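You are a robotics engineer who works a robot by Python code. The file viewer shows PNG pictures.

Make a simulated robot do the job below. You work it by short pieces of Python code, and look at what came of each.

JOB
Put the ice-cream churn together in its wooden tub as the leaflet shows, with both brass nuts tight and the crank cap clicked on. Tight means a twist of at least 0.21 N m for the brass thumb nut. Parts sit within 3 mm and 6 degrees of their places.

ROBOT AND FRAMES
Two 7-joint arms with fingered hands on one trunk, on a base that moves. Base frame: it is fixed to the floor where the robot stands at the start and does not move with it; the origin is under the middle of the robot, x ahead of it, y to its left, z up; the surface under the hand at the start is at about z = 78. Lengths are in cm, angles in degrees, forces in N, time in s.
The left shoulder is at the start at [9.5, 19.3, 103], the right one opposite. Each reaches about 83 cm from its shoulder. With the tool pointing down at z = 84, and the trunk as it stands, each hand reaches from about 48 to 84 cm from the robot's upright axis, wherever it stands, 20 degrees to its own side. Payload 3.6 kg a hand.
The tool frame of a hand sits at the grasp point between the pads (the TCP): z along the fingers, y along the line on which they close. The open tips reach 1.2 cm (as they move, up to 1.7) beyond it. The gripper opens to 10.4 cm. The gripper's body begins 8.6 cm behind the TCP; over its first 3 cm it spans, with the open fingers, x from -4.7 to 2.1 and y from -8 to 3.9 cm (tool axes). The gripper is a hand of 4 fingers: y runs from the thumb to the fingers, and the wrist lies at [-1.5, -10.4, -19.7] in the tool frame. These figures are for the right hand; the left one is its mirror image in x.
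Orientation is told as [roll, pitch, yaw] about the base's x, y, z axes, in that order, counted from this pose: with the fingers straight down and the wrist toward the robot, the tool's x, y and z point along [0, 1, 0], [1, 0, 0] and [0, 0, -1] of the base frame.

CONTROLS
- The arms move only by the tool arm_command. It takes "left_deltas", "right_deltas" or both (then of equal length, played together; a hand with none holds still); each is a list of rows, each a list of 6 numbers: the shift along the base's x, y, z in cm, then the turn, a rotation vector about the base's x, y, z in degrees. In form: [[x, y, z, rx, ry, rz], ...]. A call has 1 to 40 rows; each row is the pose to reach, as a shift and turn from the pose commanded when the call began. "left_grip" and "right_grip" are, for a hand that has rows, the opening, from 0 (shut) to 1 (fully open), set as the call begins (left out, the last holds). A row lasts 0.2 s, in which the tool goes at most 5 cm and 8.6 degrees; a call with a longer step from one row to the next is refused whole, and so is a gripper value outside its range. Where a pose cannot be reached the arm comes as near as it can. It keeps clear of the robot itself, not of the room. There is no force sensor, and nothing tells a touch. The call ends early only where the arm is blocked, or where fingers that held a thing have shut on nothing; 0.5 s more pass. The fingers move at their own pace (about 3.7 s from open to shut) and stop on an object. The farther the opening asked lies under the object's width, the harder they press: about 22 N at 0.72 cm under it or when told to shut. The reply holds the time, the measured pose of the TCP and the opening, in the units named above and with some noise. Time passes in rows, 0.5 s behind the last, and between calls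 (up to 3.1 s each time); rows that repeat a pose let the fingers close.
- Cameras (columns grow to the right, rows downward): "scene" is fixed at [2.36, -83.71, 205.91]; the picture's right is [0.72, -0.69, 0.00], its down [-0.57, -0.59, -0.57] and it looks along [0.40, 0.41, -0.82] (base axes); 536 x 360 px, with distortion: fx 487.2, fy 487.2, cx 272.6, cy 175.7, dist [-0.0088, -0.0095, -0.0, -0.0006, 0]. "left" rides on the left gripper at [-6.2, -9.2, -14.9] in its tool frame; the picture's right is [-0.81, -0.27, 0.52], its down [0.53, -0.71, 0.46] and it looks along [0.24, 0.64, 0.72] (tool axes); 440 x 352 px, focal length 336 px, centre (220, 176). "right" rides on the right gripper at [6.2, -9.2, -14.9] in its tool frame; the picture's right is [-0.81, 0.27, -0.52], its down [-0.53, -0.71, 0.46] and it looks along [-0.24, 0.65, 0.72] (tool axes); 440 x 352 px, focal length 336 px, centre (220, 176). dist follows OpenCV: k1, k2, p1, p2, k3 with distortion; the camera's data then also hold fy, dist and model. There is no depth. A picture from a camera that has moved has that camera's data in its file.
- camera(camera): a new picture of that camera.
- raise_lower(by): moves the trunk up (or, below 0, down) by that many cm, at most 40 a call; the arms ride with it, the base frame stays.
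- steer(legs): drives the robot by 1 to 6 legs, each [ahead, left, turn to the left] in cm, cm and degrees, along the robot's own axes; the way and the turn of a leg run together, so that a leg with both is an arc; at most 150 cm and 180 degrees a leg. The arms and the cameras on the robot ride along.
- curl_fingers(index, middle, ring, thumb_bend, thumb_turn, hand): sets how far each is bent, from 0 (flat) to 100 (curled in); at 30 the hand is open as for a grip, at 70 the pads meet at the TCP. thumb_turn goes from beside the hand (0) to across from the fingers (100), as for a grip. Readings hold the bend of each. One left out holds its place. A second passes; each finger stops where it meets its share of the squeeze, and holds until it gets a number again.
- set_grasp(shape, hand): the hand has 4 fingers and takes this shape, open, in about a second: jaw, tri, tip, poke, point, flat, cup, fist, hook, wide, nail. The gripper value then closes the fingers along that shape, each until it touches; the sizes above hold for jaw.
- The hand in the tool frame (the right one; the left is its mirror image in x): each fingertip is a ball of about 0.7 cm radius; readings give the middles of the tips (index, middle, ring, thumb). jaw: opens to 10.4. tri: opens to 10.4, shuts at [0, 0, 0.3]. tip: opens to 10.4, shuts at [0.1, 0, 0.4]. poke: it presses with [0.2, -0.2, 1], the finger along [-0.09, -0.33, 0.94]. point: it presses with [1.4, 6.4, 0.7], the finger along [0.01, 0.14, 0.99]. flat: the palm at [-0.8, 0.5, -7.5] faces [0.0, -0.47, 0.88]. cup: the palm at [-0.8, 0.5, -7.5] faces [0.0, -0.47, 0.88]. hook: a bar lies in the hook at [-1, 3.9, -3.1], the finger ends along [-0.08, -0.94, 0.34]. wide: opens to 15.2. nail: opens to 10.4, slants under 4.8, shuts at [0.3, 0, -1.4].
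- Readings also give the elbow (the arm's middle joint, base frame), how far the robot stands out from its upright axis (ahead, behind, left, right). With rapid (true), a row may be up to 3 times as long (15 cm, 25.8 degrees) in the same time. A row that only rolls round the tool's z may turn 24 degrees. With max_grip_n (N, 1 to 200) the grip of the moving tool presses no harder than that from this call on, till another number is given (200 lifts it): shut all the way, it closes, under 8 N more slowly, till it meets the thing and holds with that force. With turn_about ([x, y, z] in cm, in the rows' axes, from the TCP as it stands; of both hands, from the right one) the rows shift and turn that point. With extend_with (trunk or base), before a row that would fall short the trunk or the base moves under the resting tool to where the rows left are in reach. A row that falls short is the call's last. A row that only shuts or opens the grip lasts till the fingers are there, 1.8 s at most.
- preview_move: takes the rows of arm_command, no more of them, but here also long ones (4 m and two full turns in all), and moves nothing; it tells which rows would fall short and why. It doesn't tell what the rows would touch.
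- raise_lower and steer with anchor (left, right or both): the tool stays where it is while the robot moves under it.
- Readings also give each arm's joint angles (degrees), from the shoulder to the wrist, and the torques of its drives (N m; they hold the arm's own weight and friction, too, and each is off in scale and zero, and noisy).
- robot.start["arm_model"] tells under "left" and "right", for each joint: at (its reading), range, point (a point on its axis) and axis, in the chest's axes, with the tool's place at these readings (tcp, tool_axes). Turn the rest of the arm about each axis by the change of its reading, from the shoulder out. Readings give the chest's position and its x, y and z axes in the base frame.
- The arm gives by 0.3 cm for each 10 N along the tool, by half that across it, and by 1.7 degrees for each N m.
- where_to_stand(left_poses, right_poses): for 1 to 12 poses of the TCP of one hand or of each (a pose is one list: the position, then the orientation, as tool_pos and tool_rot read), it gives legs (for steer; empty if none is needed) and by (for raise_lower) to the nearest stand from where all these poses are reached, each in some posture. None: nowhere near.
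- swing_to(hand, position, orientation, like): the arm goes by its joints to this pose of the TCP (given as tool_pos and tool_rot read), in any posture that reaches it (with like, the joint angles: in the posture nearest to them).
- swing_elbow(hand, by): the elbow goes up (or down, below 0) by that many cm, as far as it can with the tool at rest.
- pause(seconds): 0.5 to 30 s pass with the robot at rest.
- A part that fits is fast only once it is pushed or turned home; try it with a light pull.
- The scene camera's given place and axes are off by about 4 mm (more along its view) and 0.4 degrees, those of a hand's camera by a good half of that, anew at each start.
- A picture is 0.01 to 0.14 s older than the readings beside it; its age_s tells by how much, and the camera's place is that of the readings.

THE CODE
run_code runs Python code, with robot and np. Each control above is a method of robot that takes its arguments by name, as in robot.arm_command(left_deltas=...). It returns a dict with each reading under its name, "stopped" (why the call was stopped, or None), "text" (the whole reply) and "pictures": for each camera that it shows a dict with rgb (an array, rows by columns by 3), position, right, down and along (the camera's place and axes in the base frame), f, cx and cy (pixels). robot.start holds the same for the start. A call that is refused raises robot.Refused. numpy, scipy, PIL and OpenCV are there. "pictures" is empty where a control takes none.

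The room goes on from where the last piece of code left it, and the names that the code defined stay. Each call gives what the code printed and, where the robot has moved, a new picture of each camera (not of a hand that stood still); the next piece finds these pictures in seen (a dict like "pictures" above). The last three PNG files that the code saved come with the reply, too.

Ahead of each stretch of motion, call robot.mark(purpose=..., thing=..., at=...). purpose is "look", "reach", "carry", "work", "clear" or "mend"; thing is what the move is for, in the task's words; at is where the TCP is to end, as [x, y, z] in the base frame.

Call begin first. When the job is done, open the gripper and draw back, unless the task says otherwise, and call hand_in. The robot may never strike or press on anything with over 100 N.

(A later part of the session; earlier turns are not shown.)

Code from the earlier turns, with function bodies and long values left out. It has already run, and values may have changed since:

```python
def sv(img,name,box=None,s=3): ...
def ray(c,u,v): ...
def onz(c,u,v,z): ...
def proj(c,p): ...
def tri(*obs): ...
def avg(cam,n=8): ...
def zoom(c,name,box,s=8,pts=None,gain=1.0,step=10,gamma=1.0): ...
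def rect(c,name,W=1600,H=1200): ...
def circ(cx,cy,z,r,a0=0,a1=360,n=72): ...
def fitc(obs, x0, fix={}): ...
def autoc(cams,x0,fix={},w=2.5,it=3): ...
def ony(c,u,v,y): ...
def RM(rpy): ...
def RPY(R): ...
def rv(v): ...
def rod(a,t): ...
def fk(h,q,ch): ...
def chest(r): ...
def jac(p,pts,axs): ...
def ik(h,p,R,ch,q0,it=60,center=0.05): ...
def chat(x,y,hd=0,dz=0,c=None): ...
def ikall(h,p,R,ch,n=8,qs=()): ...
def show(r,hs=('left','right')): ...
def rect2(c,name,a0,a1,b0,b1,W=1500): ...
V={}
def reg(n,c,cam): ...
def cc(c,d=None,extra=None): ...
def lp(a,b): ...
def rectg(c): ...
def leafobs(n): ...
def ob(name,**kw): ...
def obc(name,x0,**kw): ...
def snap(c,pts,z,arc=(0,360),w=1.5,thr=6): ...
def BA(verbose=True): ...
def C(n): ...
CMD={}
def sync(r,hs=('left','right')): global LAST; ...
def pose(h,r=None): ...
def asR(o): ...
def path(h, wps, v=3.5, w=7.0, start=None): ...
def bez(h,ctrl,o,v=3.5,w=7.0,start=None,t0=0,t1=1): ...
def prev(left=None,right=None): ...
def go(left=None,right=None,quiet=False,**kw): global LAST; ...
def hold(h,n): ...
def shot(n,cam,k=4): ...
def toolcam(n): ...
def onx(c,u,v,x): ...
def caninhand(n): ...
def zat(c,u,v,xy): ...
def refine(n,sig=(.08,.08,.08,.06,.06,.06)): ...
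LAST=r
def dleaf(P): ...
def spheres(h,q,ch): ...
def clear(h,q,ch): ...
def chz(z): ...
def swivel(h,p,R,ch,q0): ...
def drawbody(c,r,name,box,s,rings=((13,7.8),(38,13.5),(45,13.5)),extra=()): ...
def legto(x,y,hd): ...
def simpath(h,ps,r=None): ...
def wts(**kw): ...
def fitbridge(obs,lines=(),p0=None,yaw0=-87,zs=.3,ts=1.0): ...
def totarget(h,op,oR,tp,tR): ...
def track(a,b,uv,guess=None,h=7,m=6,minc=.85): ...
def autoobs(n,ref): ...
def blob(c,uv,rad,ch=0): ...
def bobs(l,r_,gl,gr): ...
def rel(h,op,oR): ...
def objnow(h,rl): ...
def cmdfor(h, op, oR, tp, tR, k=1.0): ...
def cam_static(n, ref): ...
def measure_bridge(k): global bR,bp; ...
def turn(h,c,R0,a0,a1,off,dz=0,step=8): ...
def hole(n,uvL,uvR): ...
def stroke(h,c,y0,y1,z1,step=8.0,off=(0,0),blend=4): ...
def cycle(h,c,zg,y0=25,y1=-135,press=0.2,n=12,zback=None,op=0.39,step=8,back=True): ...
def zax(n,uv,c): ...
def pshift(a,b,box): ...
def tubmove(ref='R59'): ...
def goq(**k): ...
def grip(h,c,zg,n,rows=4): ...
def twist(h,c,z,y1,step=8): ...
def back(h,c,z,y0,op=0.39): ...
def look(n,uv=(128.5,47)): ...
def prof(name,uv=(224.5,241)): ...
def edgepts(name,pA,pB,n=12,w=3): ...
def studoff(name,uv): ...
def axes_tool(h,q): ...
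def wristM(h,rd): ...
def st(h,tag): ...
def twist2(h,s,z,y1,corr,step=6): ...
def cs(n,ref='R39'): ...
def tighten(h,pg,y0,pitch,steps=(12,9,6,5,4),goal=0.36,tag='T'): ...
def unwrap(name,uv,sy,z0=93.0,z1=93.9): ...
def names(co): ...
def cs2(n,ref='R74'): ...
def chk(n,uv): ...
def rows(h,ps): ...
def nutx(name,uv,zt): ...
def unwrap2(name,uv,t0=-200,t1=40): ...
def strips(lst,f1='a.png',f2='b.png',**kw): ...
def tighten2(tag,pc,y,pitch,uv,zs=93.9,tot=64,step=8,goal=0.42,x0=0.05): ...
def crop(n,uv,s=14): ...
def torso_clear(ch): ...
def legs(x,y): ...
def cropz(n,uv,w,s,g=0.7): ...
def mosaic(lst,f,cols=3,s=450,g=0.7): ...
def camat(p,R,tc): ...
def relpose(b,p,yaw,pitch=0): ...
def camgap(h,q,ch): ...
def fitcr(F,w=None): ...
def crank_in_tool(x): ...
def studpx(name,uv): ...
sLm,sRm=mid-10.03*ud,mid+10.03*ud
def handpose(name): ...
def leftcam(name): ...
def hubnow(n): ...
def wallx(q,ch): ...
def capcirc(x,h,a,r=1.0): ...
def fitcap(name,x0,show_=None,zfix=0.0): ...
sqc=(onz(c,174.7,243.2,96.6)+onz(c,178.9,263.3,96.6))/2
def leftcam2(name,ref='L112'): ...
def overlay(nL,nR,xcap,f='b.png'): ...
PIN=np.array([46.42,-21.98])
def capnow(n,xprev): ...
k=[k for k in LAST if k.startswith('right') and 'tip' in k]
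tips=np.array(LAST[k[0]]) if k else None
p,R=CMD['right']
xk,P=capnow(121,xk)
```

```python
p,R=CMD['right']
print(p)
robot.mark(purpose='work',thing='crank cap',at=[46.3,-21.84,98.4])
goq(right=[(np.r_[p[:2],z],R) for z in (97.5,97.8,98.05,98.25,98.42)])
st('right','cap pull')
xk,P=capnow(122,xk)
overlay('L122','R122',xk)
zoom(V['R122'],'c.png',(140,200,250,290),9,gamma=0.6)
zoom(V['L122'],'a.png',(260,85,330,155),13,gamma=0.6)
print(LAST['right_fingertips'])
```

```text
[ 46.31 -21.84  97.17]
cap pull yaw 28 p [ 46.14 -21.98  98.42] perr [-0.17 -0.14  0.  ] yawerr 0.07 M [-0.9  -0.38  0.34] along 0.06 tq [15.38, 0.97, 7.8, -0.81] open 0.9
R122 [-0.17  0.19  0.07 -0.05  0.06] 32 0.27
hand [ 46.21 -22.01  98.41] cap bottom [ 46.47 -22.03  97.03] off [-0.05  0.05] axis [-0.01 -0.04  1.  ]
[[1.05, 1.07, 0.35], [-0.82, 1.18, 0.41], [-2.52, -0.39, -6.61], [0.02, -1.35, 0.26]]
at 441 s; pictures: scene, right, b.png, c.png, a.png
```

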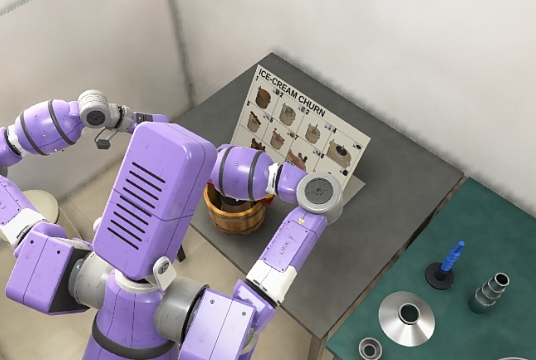

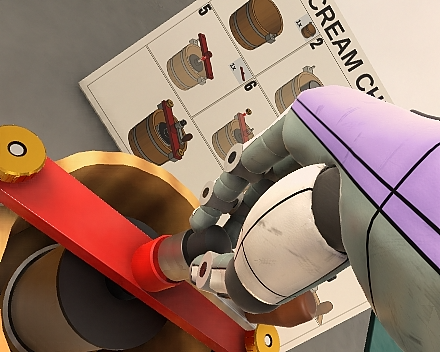

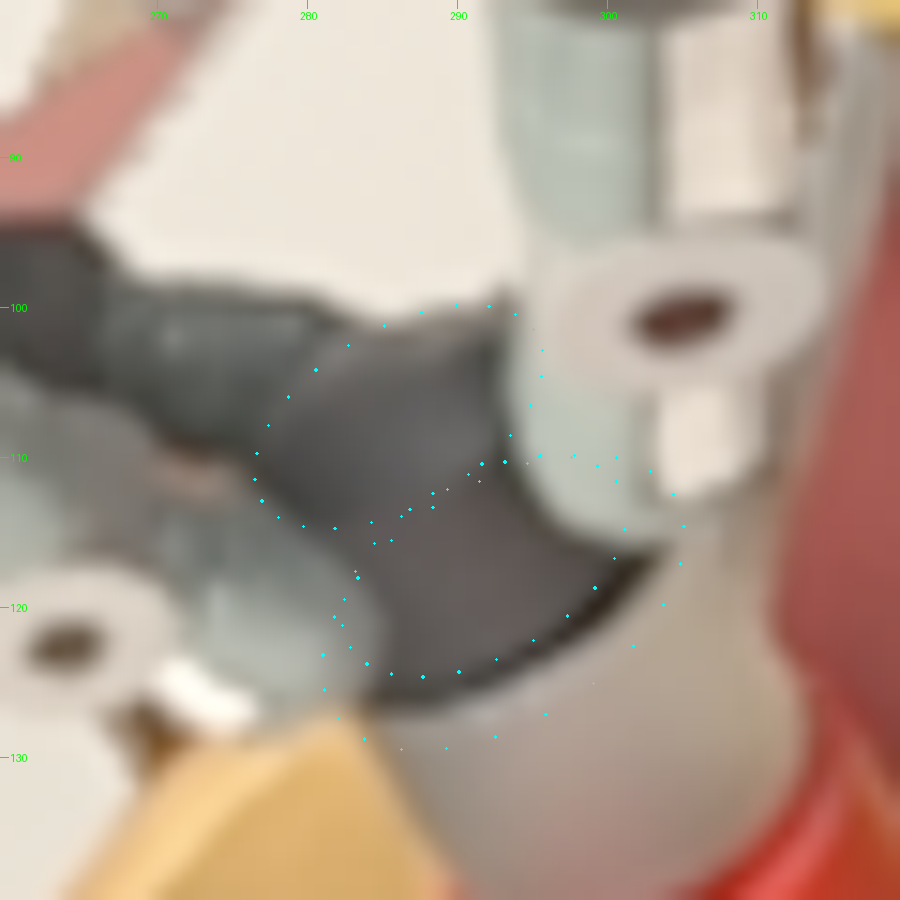

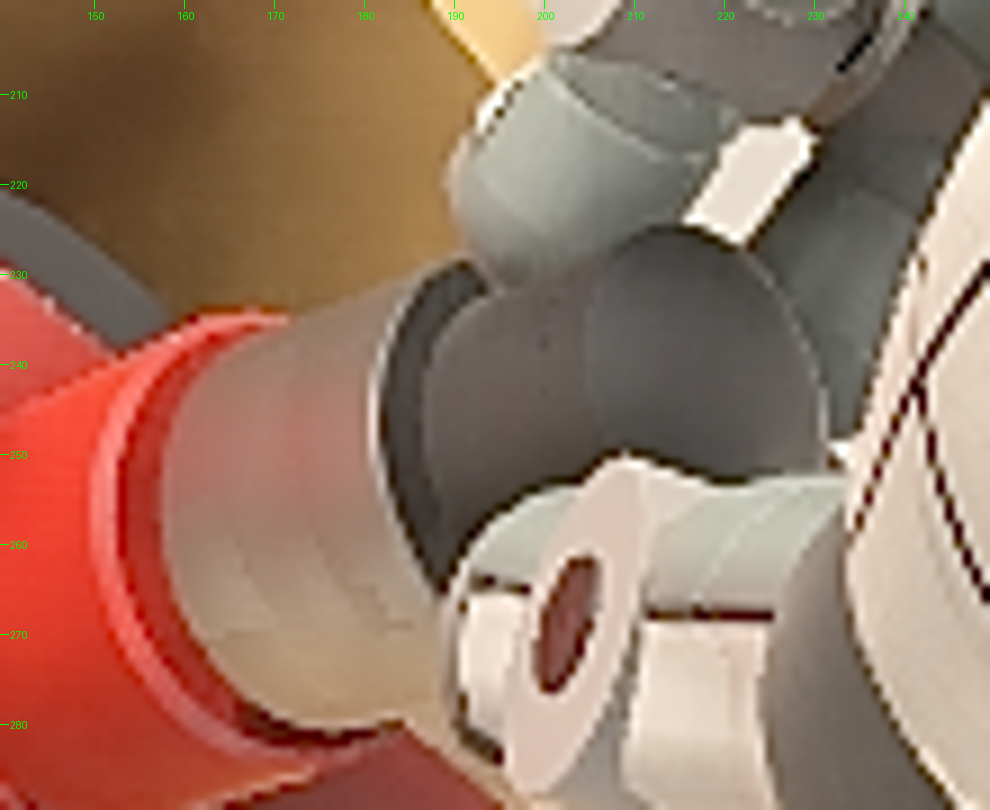

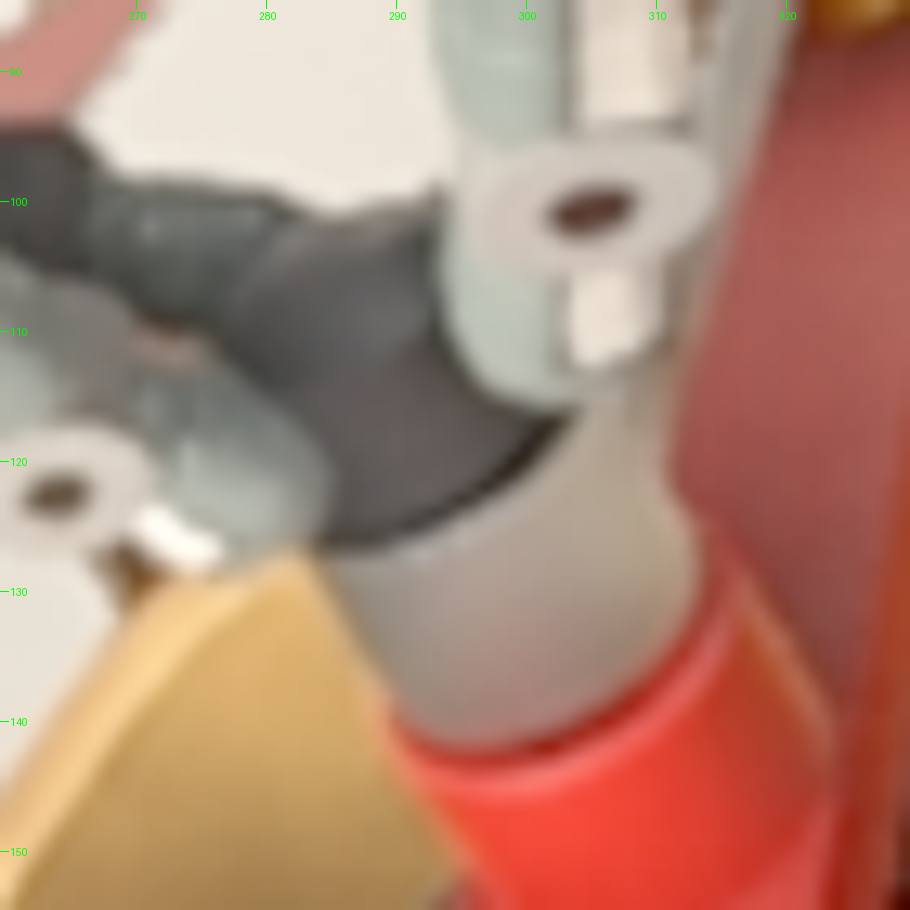

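```python
p,R=CMD['right']
robot.mark(purpose='work',thing='crank cap',at=[46.33,-21.8,98.1])
goq(right=[(np.array([46.32,-21.82,98.25]),R),(np.array([46.33,-21.80,98.08]),R),(np.array([46.33,-21.79,97.92]),R)])
st('right','cap reseat')
xk,P=capnow(123,xk)
zoom(V['R123'],'c.png',(140,200,250,290),9,gamma=0.6)
robot.mark(purpose='clear',thing='crank cap',at=[45.9,-21.4,104.5])
q=CMD['right'][0]
goq(right=[(q+[0,0,dz],R) for dz in (0.05,0.1,0.15,0.25,0.45,0.8)]+[(q+[-0.03,0.03,1.5],R),(q+[-0.1,0.1,2.6],R),(q+[-0.2,0.2,4.0],R),(q+[-0.3,0.3,5.5],R),(q+[-0.4,0.4,6.6],R)],right_grip=0.38)
st('right','clear')
shot('L124','left'); shot('R124','right'); shot('S124','scene')
sv(V['L124']['rgb'],'a.png'); sv(V['R124']['rgb'],'b.png')
```

```text
cap reseat yaw 28 p [ 46.16 -21.9   98.24] perr [-0.17 -0.11  0.32] yawerr -0.13 M [-0.45 -0.14  0.17] along 0.05 tq [12.85, -0.27, 6.0, -0.98] open 0.81
R123 [-0.2   0.16  0.07 -0.04  0.06] 39 0.38
hand [ 46.26 -21.95  98.28] cap bottom [ 46.52 -22.02  96.9 ] off [-0.1   0.04] axis [-0.01 -0.03  1.  ]
clear yaw 28 p [ 45.67 -21.58 104.55] perr [-0.26 -0.19  0.03] yawerr 0.07 M [-0.55 -0.1   0.25] along 0.14 tq [14.14, 0.67, 6.97, -1.23] open 3.92
at 446 s; pictures: scene, right, c.png, a.png, b.png
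```

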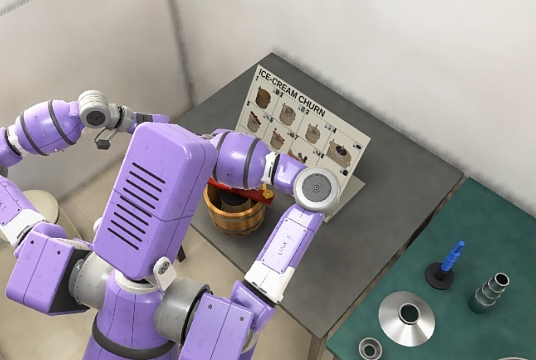

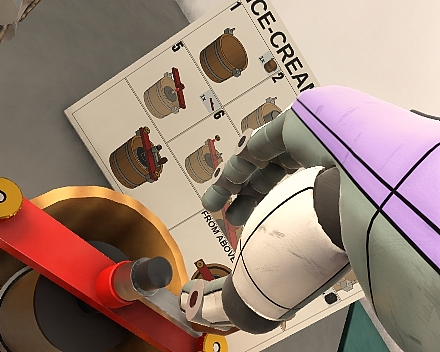

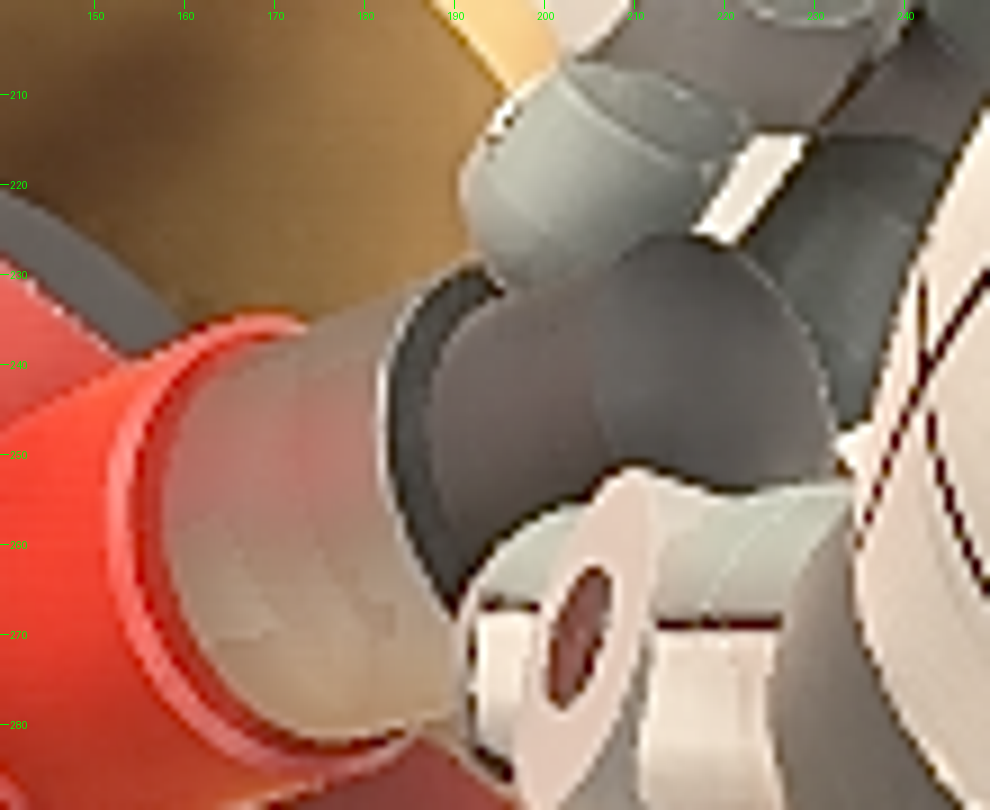

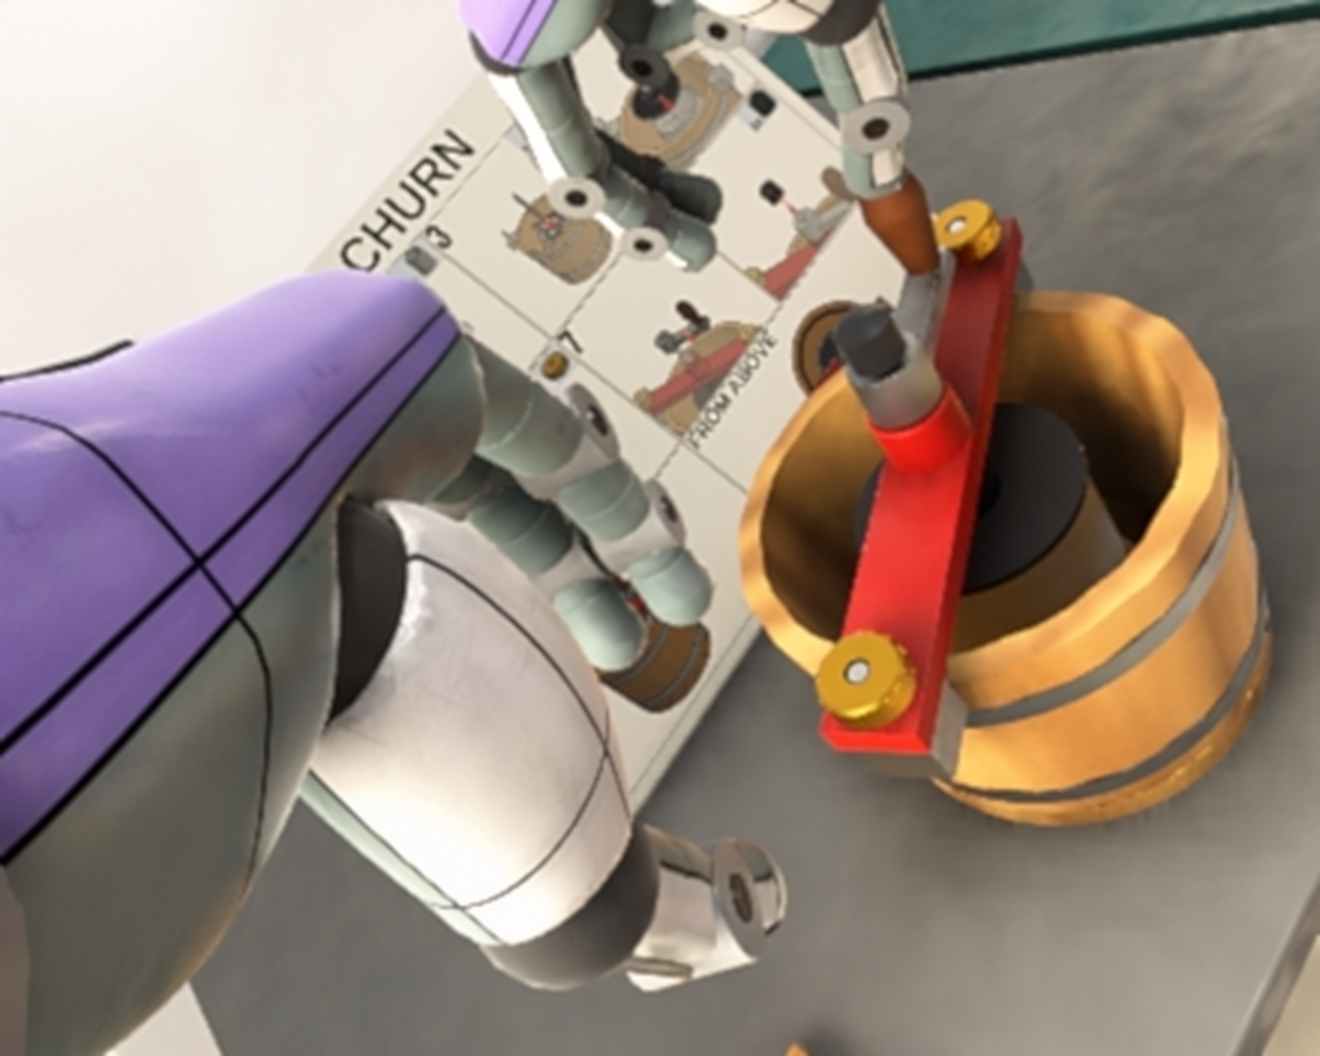

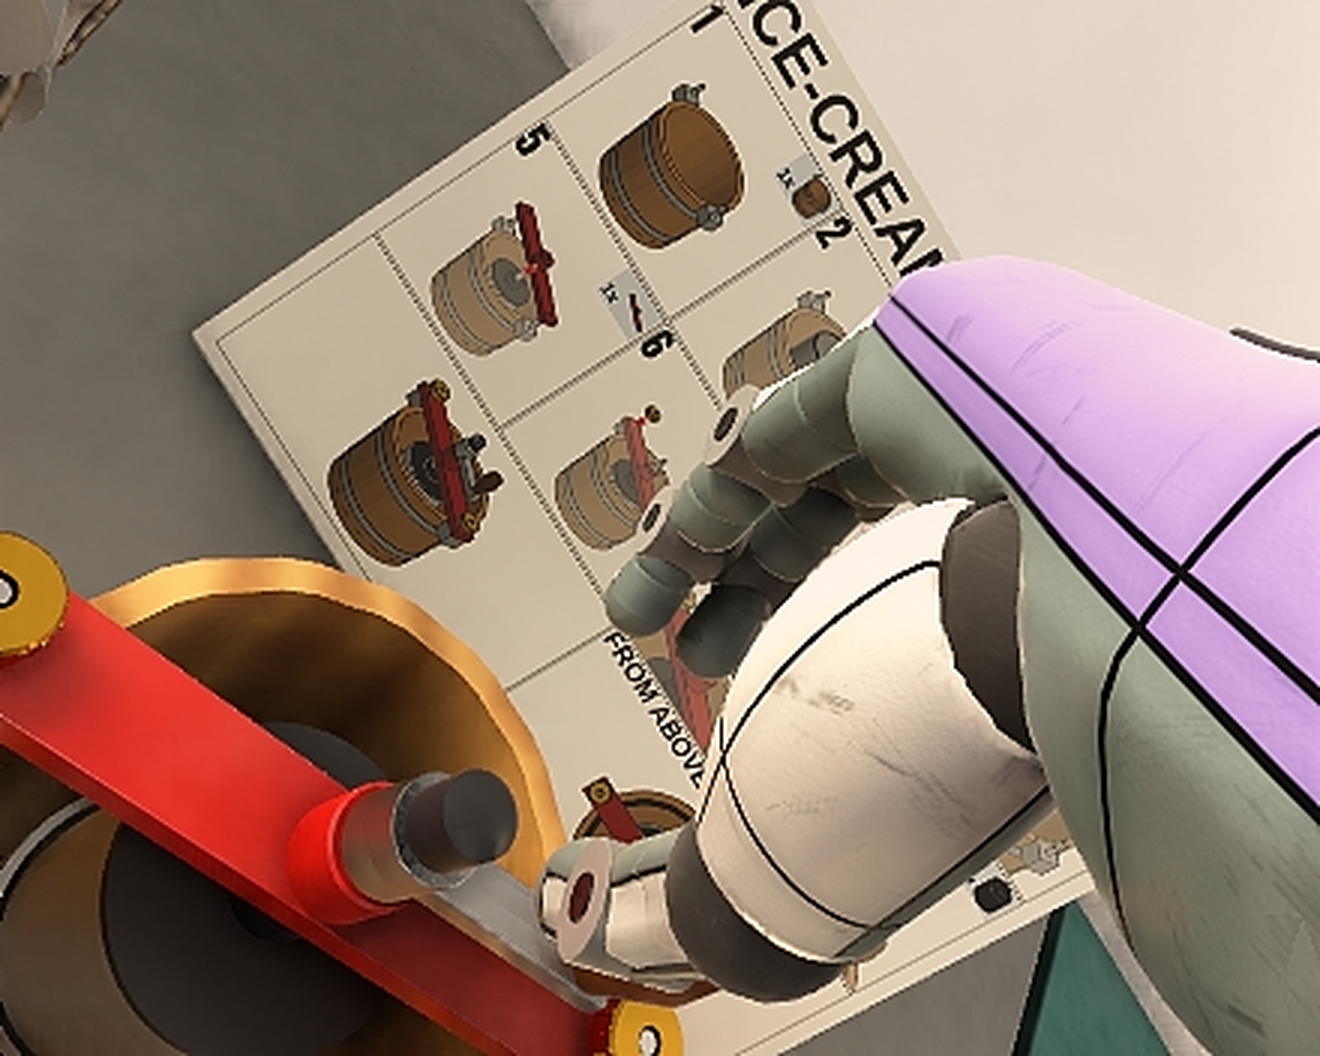

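```python
print([k for k in V.keys()][-40:])
from PIL import Image
def crop(n,box,s):
    im=np.asarray(V[n]['rgb']).astype(float)/255
    im=(im**0.7*255).astype(np.uint8)
    return Image.fromarray(im).crop(box).resize(((box[2]-box[0])*s,(box[3]-box[1])*s),Image.BICUBIC)
box=(270,50,340,165)
ims=[crop(n,box,7) for n in ('L117','L121','L124')]
W=sum(i.width for i in ims); M=Image.new('RGB',(W,ims[0].height)); x=0
for i in ims: M.paste(i,(x,0)); x+=i.width
M.save('a.png')
cL,_=leftcam2('L124')
u=(np.array(sRm)-np.array(sLm))[:2]; az=np.degrees(np.arctan2(u[1],u[0])); print('bridge az',az)
pts=[]
for a in (az-6,az,az+6):
    d=np.array([np.cos(np.radians(a)),np.sin(np.radians(a))])
    for z in np.arange(96,100.1,0.5): pts.append(proj(cL,np.r_[PIN+5.55*d,z]))
pts+=[proj(cL,q) for q in circ(sqc[0],sqc[1],96.62,1.3,n=24)]
zoom(V['L124'],'b.png',(270,50,340,145),11,gamma=0.6,pts=pts)
zoom(V['R124'],'c.png',(90,235,190,320),10,gamma=0.6)
```

```text
['L102', 'R103', 'L103', 'R104', 'L104', 'R105', 'L105', 'L106', 'R107', 'R108', 'R109', 'R110', 'R111', 'R112', 'L112', 'L113', 'R113', 'R114', 'L114', 'R115', 'L115', 'R116', 'L116', 'R117', 'L117', 'R118', 'L118', 'R119', 'L119', 'R120', 'L120', 'R121', 'L121', 'R122', 'L122', 'R123', 'L123', 'L124', 'R124', 'S124']
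bridge az -65.0
at 446 s; pictures: a.png, b.png, c.png
```

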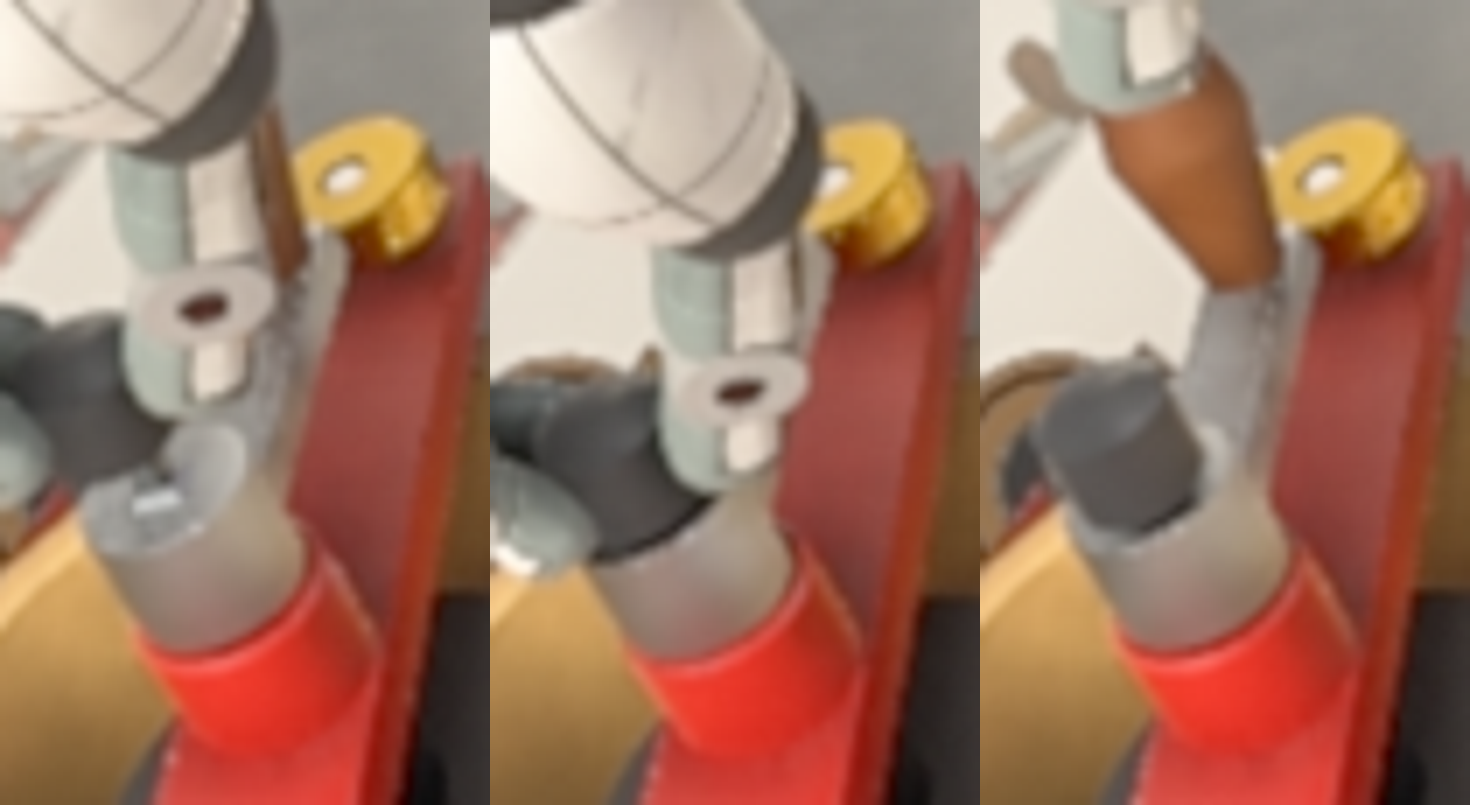

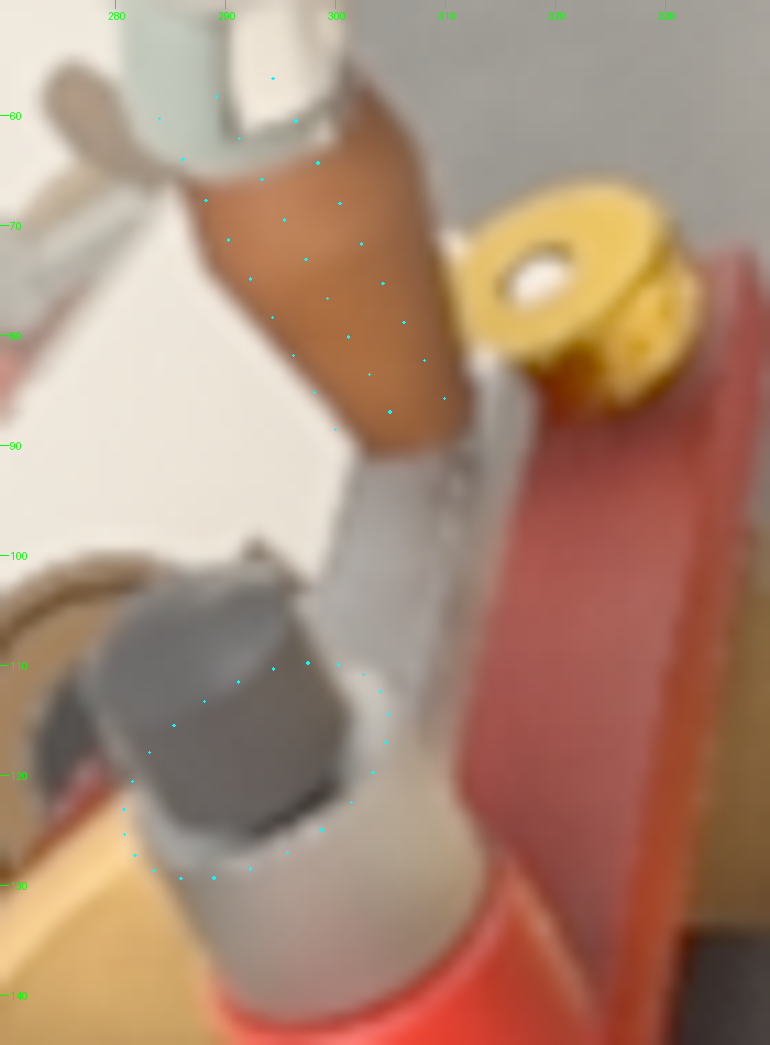

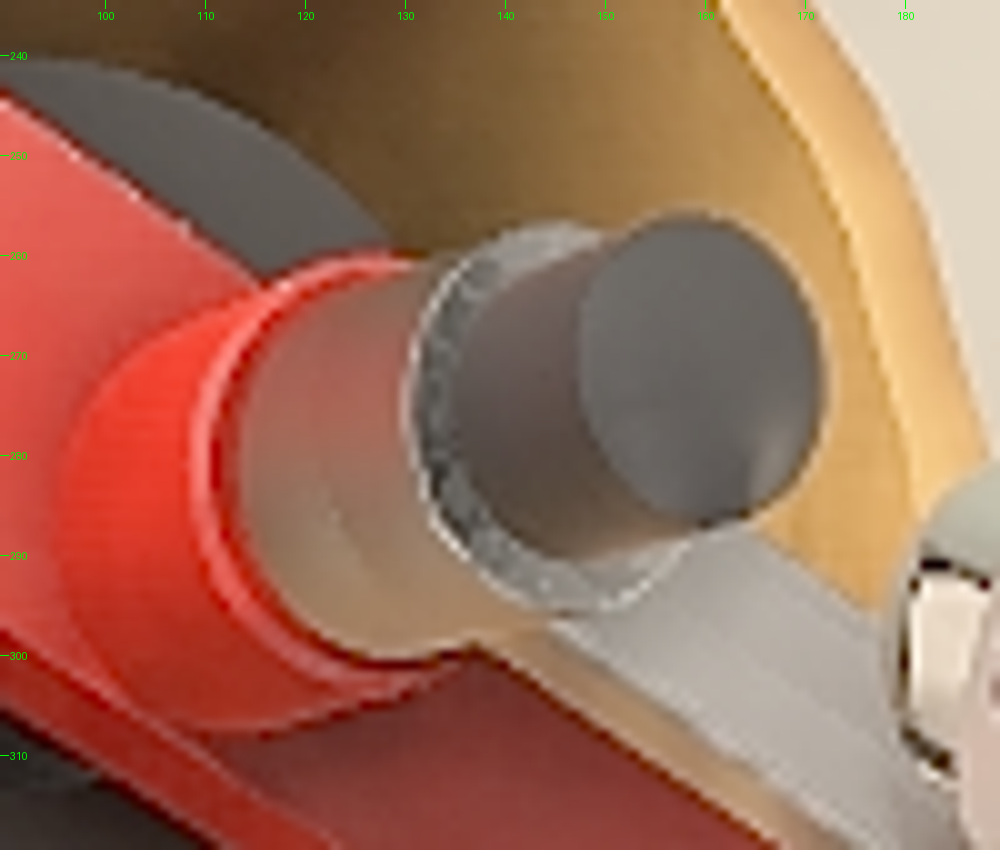

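```python
pR,RR=CMD['right']; pL,RL=CMD['left']
print(pL,RPY(RL))
tR=np.array([42.0,-30.0,112.5]); tL=pL+np.array([-4.0,1.5,6.0])
n=6
def bz(a,b,c,t): return (1-t)**2*a+2*t*(1-t)*b+t*t*c
psR=[(bz(pR,pR+[0,-0.5,6.0],tR,k/n),RR) for k in range(1,n+1)]
psL=[(pL+(tL-pL)*k/n,RL) for k in range(1,n+1)]
r=robot.preview_move(left_deltas=rows('left',psL),right_deltas=rows('right',psR))
print(r['text'])
```

```text
[ 36.39  -7.77 104.59] [  0.  -10.1 -31.6]
right hand would fall short: row 6 (row 6: the arm would meet the robot's body; short by 0.8 cm and 0.0 degrees; the last pose is in reach with the trunk moved by 5.0 cm; with extend_with the robot looks for a place from which the rows are in reach)
left fingertips at the last pose, as now bent (base frame): [[34.3, -8.5, 110.7], [35.3, -7.0, 110.7], [32.2, -3.2, 116.0], [29.9, -4.6, 109.8]]
right fingertips at the last pose, as now bent (base frame): [[44.1, -28.2, 112.2], [44.8, -29.7, 112.6], [41.5, -31.8, 118.5], [39.6, -31.5, 112.0]]
at 446 s; pictures: scene
```

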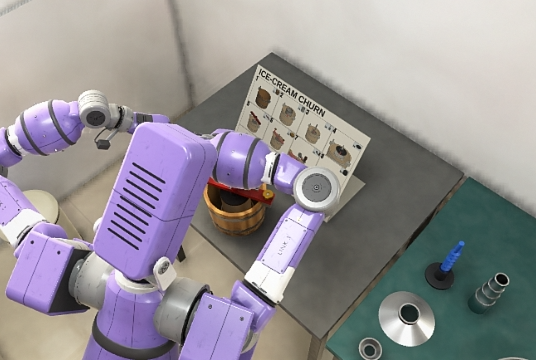

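```python
for tR in ([47.0,-32.0,112.0],[46.0,-30.0,111.5],[47.0,-28.0,113.0]):
    tR=np.array(tR)
    psR=[(bz(pR,pR+[0,-0.5,6.0],tR,k/n),RR) for k in range(1,n+1)]
    r=robot.preview_move(left_deltas=rows('left',psL),right_deltas=rows('right',psR))
    print(tR,r['text'])
```

```text
[ 47. -32. 112.] every row is in reach
left fingertips at the last pose, as now bent (base frame): [[34.3, -8.5, 110.7], [35.3, -7.0, 110.7], [32.2, -3.2, 116.0], [29.9, -4.6, 109.8]]
right fingertips at the last pose, as now bent (base frame): [[49.1, -30.2, 111.7], [49.8, -31.7, 112.1], [46.5, -33.8, 118.0], [44.6, -33.5, 111.5]]
[ 46.  -30.  111.5] every row is in reach
left fingertips at the last pose, as now bent (base frame): [[34.3, -8.5, 110.7], [35.3, -7.0, 110.7], [32.2, -3.2, 116.0], [29.9, -4.6, 109.8]]
right fingertips at the last pose, as now bent (base frame): [[48.1, -28.2, 111.2], [48.8, -29.7, 111.6], [45.5, -31.8, 117.5], [43.6, -31.5, 111.0]]
[ 47. -28. 113.] every row is in reach
left fingertips at the last pose, as now bent (base frame): [[34.3, -8.5, 110.7], [35.3, -7.0, 110.7], [32.2, -3.2, 116.0], [29.9, -4.6, 109.8]]
right fingertips at the last pose, as now bent (base frame): [[49.1, -26.2, 112.7], [49.8, -27.7, 113.1], [46.5, -29.8, 119.0], [44.6, -29.5, 112.5]]
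at 446 s; pictures: scene
```

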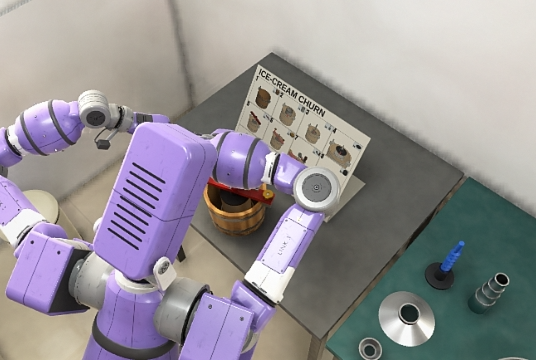

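```python
tR=np.array([47.0,-32.0,112.0])
psR=[(bz(pR,pR+[0,-0.5,6.0],tR,k/n),RR) for k in range(1,n+1)]
robot.mark(purpose='clear',thing='ice-cream churn',at=list(map(float,tR)))
goq(right=psR,left=psL,right_grip=0.8,left_grip=0.8)
st('right','end'); st('left','end')
shot('L125','left'); shot('R125','right'); shot('S125','scene')
sv(V['L125']['rgb'],'a.png'); sv(V['S125']['rgb'],'b.png'); sv(robot.start['pictures']['scene']['rgb'],'c.png')
```

```text
end yaw 28 p [ 46.78 -32.04 111.95] perr [-0.22 -0.04 -0.05] yawerr 0.07 M [-0.61 -0.14  0.18] along 0.05 tq [11.91, -1.61, 5.91, -2.43] open 8.51
end yaw -32 p [ 32.4   -6.28 110.6 ] perr [ 0.01 -0.01  0.01] yawerr -0.00 M [-0.49 -0.15 -0.  ] along -0.04 tq [7.39, -4.32, 9.02, -2.82] open 8.1
at 448 s; pictures: scene, right, left, a.png, b.png, c.png
```

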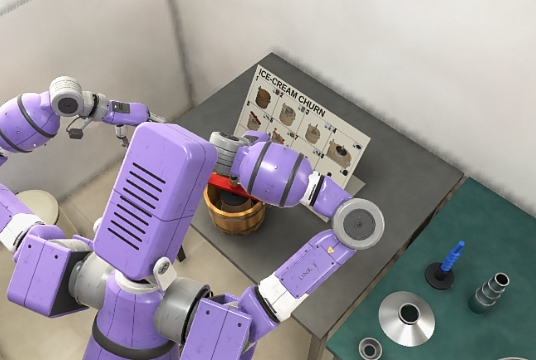

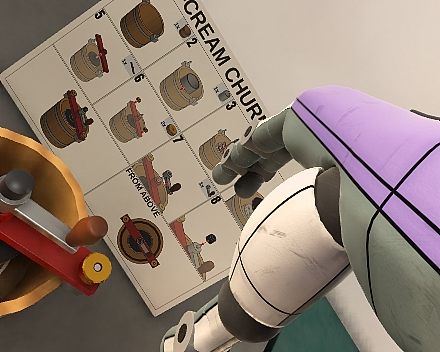

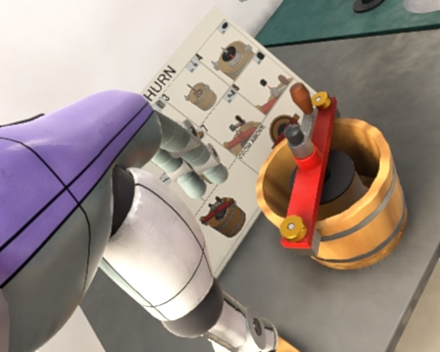

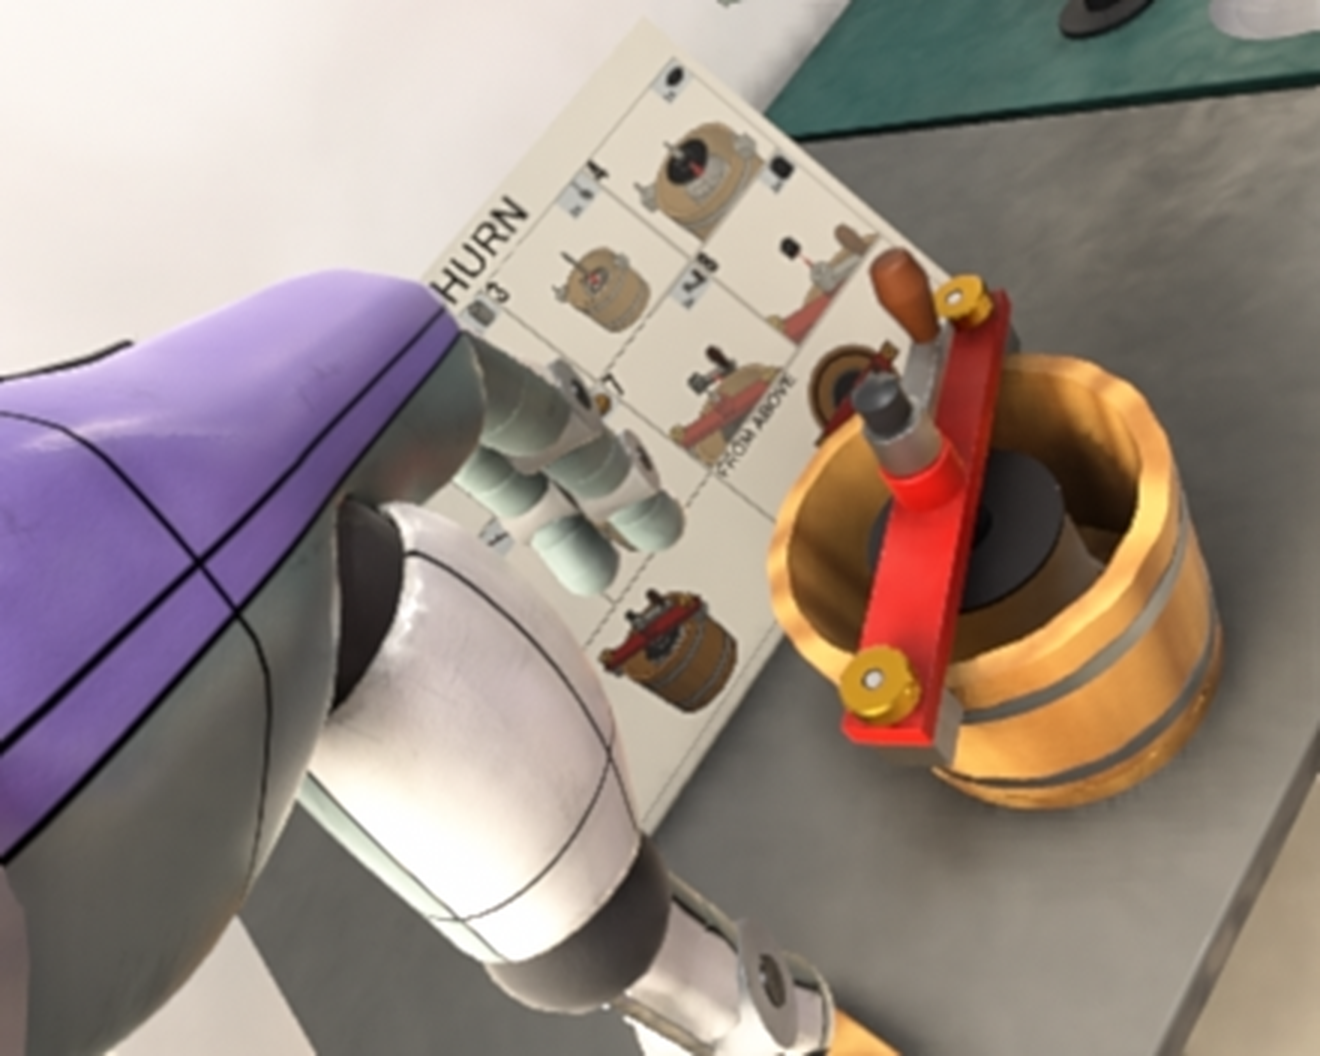

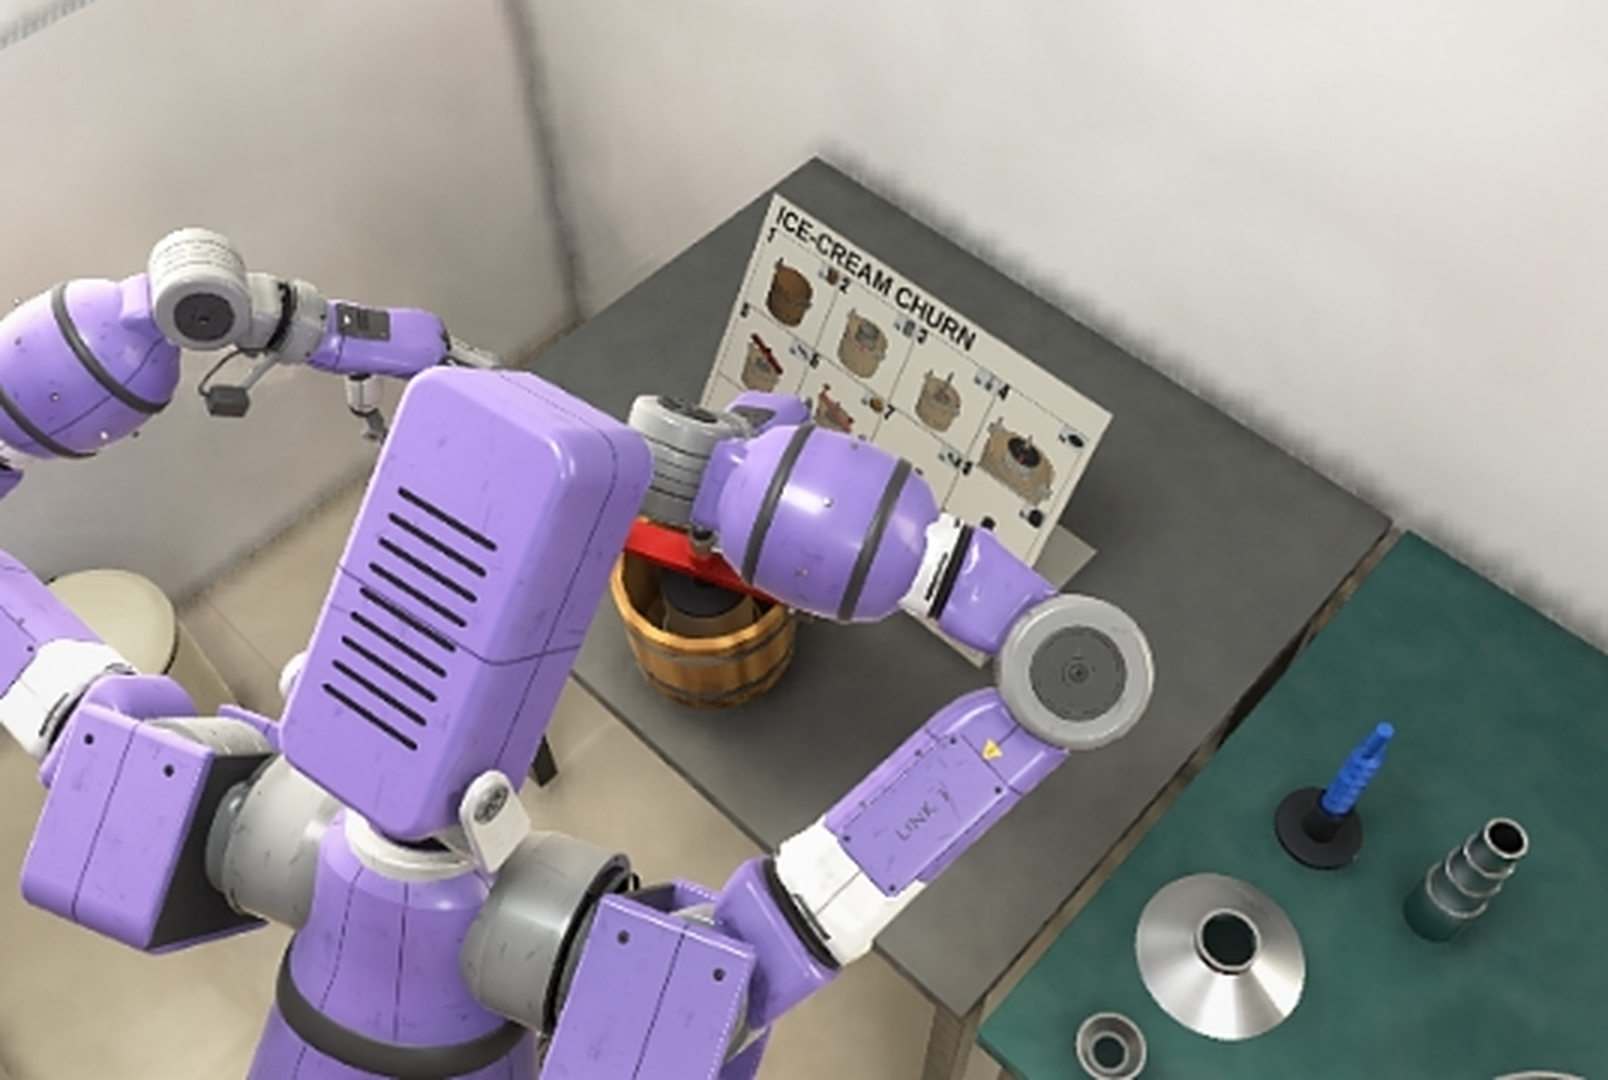

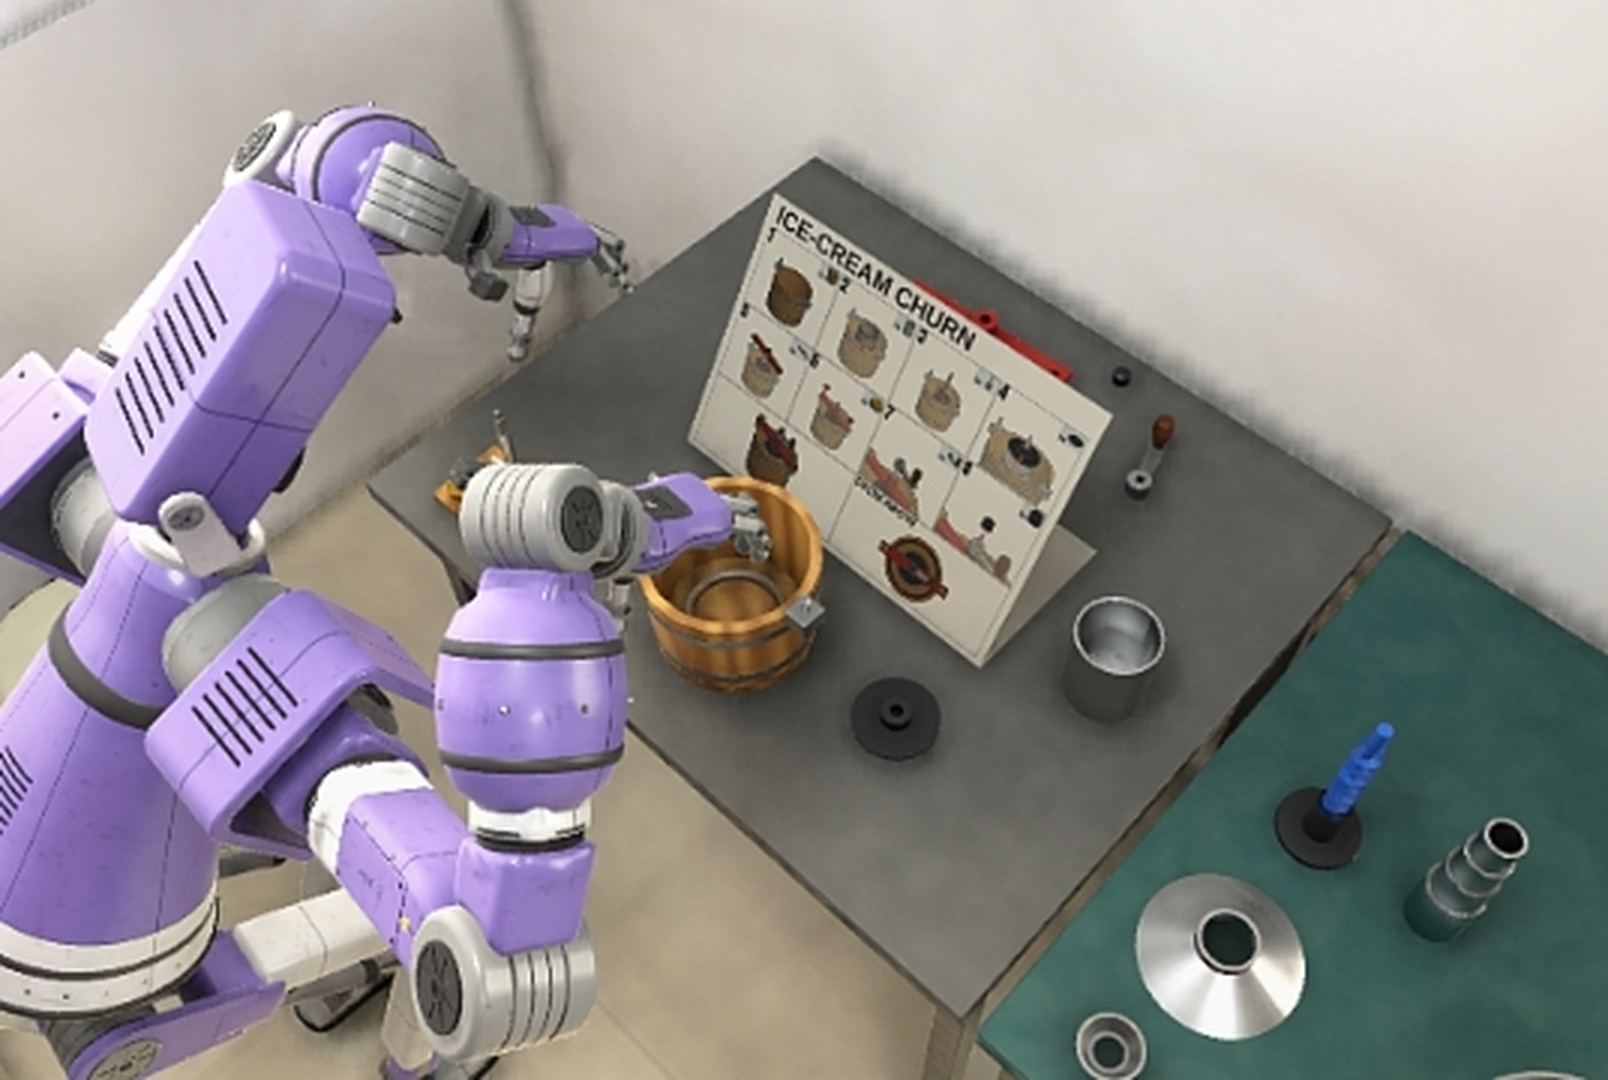

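```python
zoom(V['R125'],'a.png',(0,140,230,320),5,gamma=0.7)
zoom(V['L125'],'b.png',(240,70,420,280),5,gamma=0.8)
```

```text
at 448 s; pictures: a.png, b.png
```

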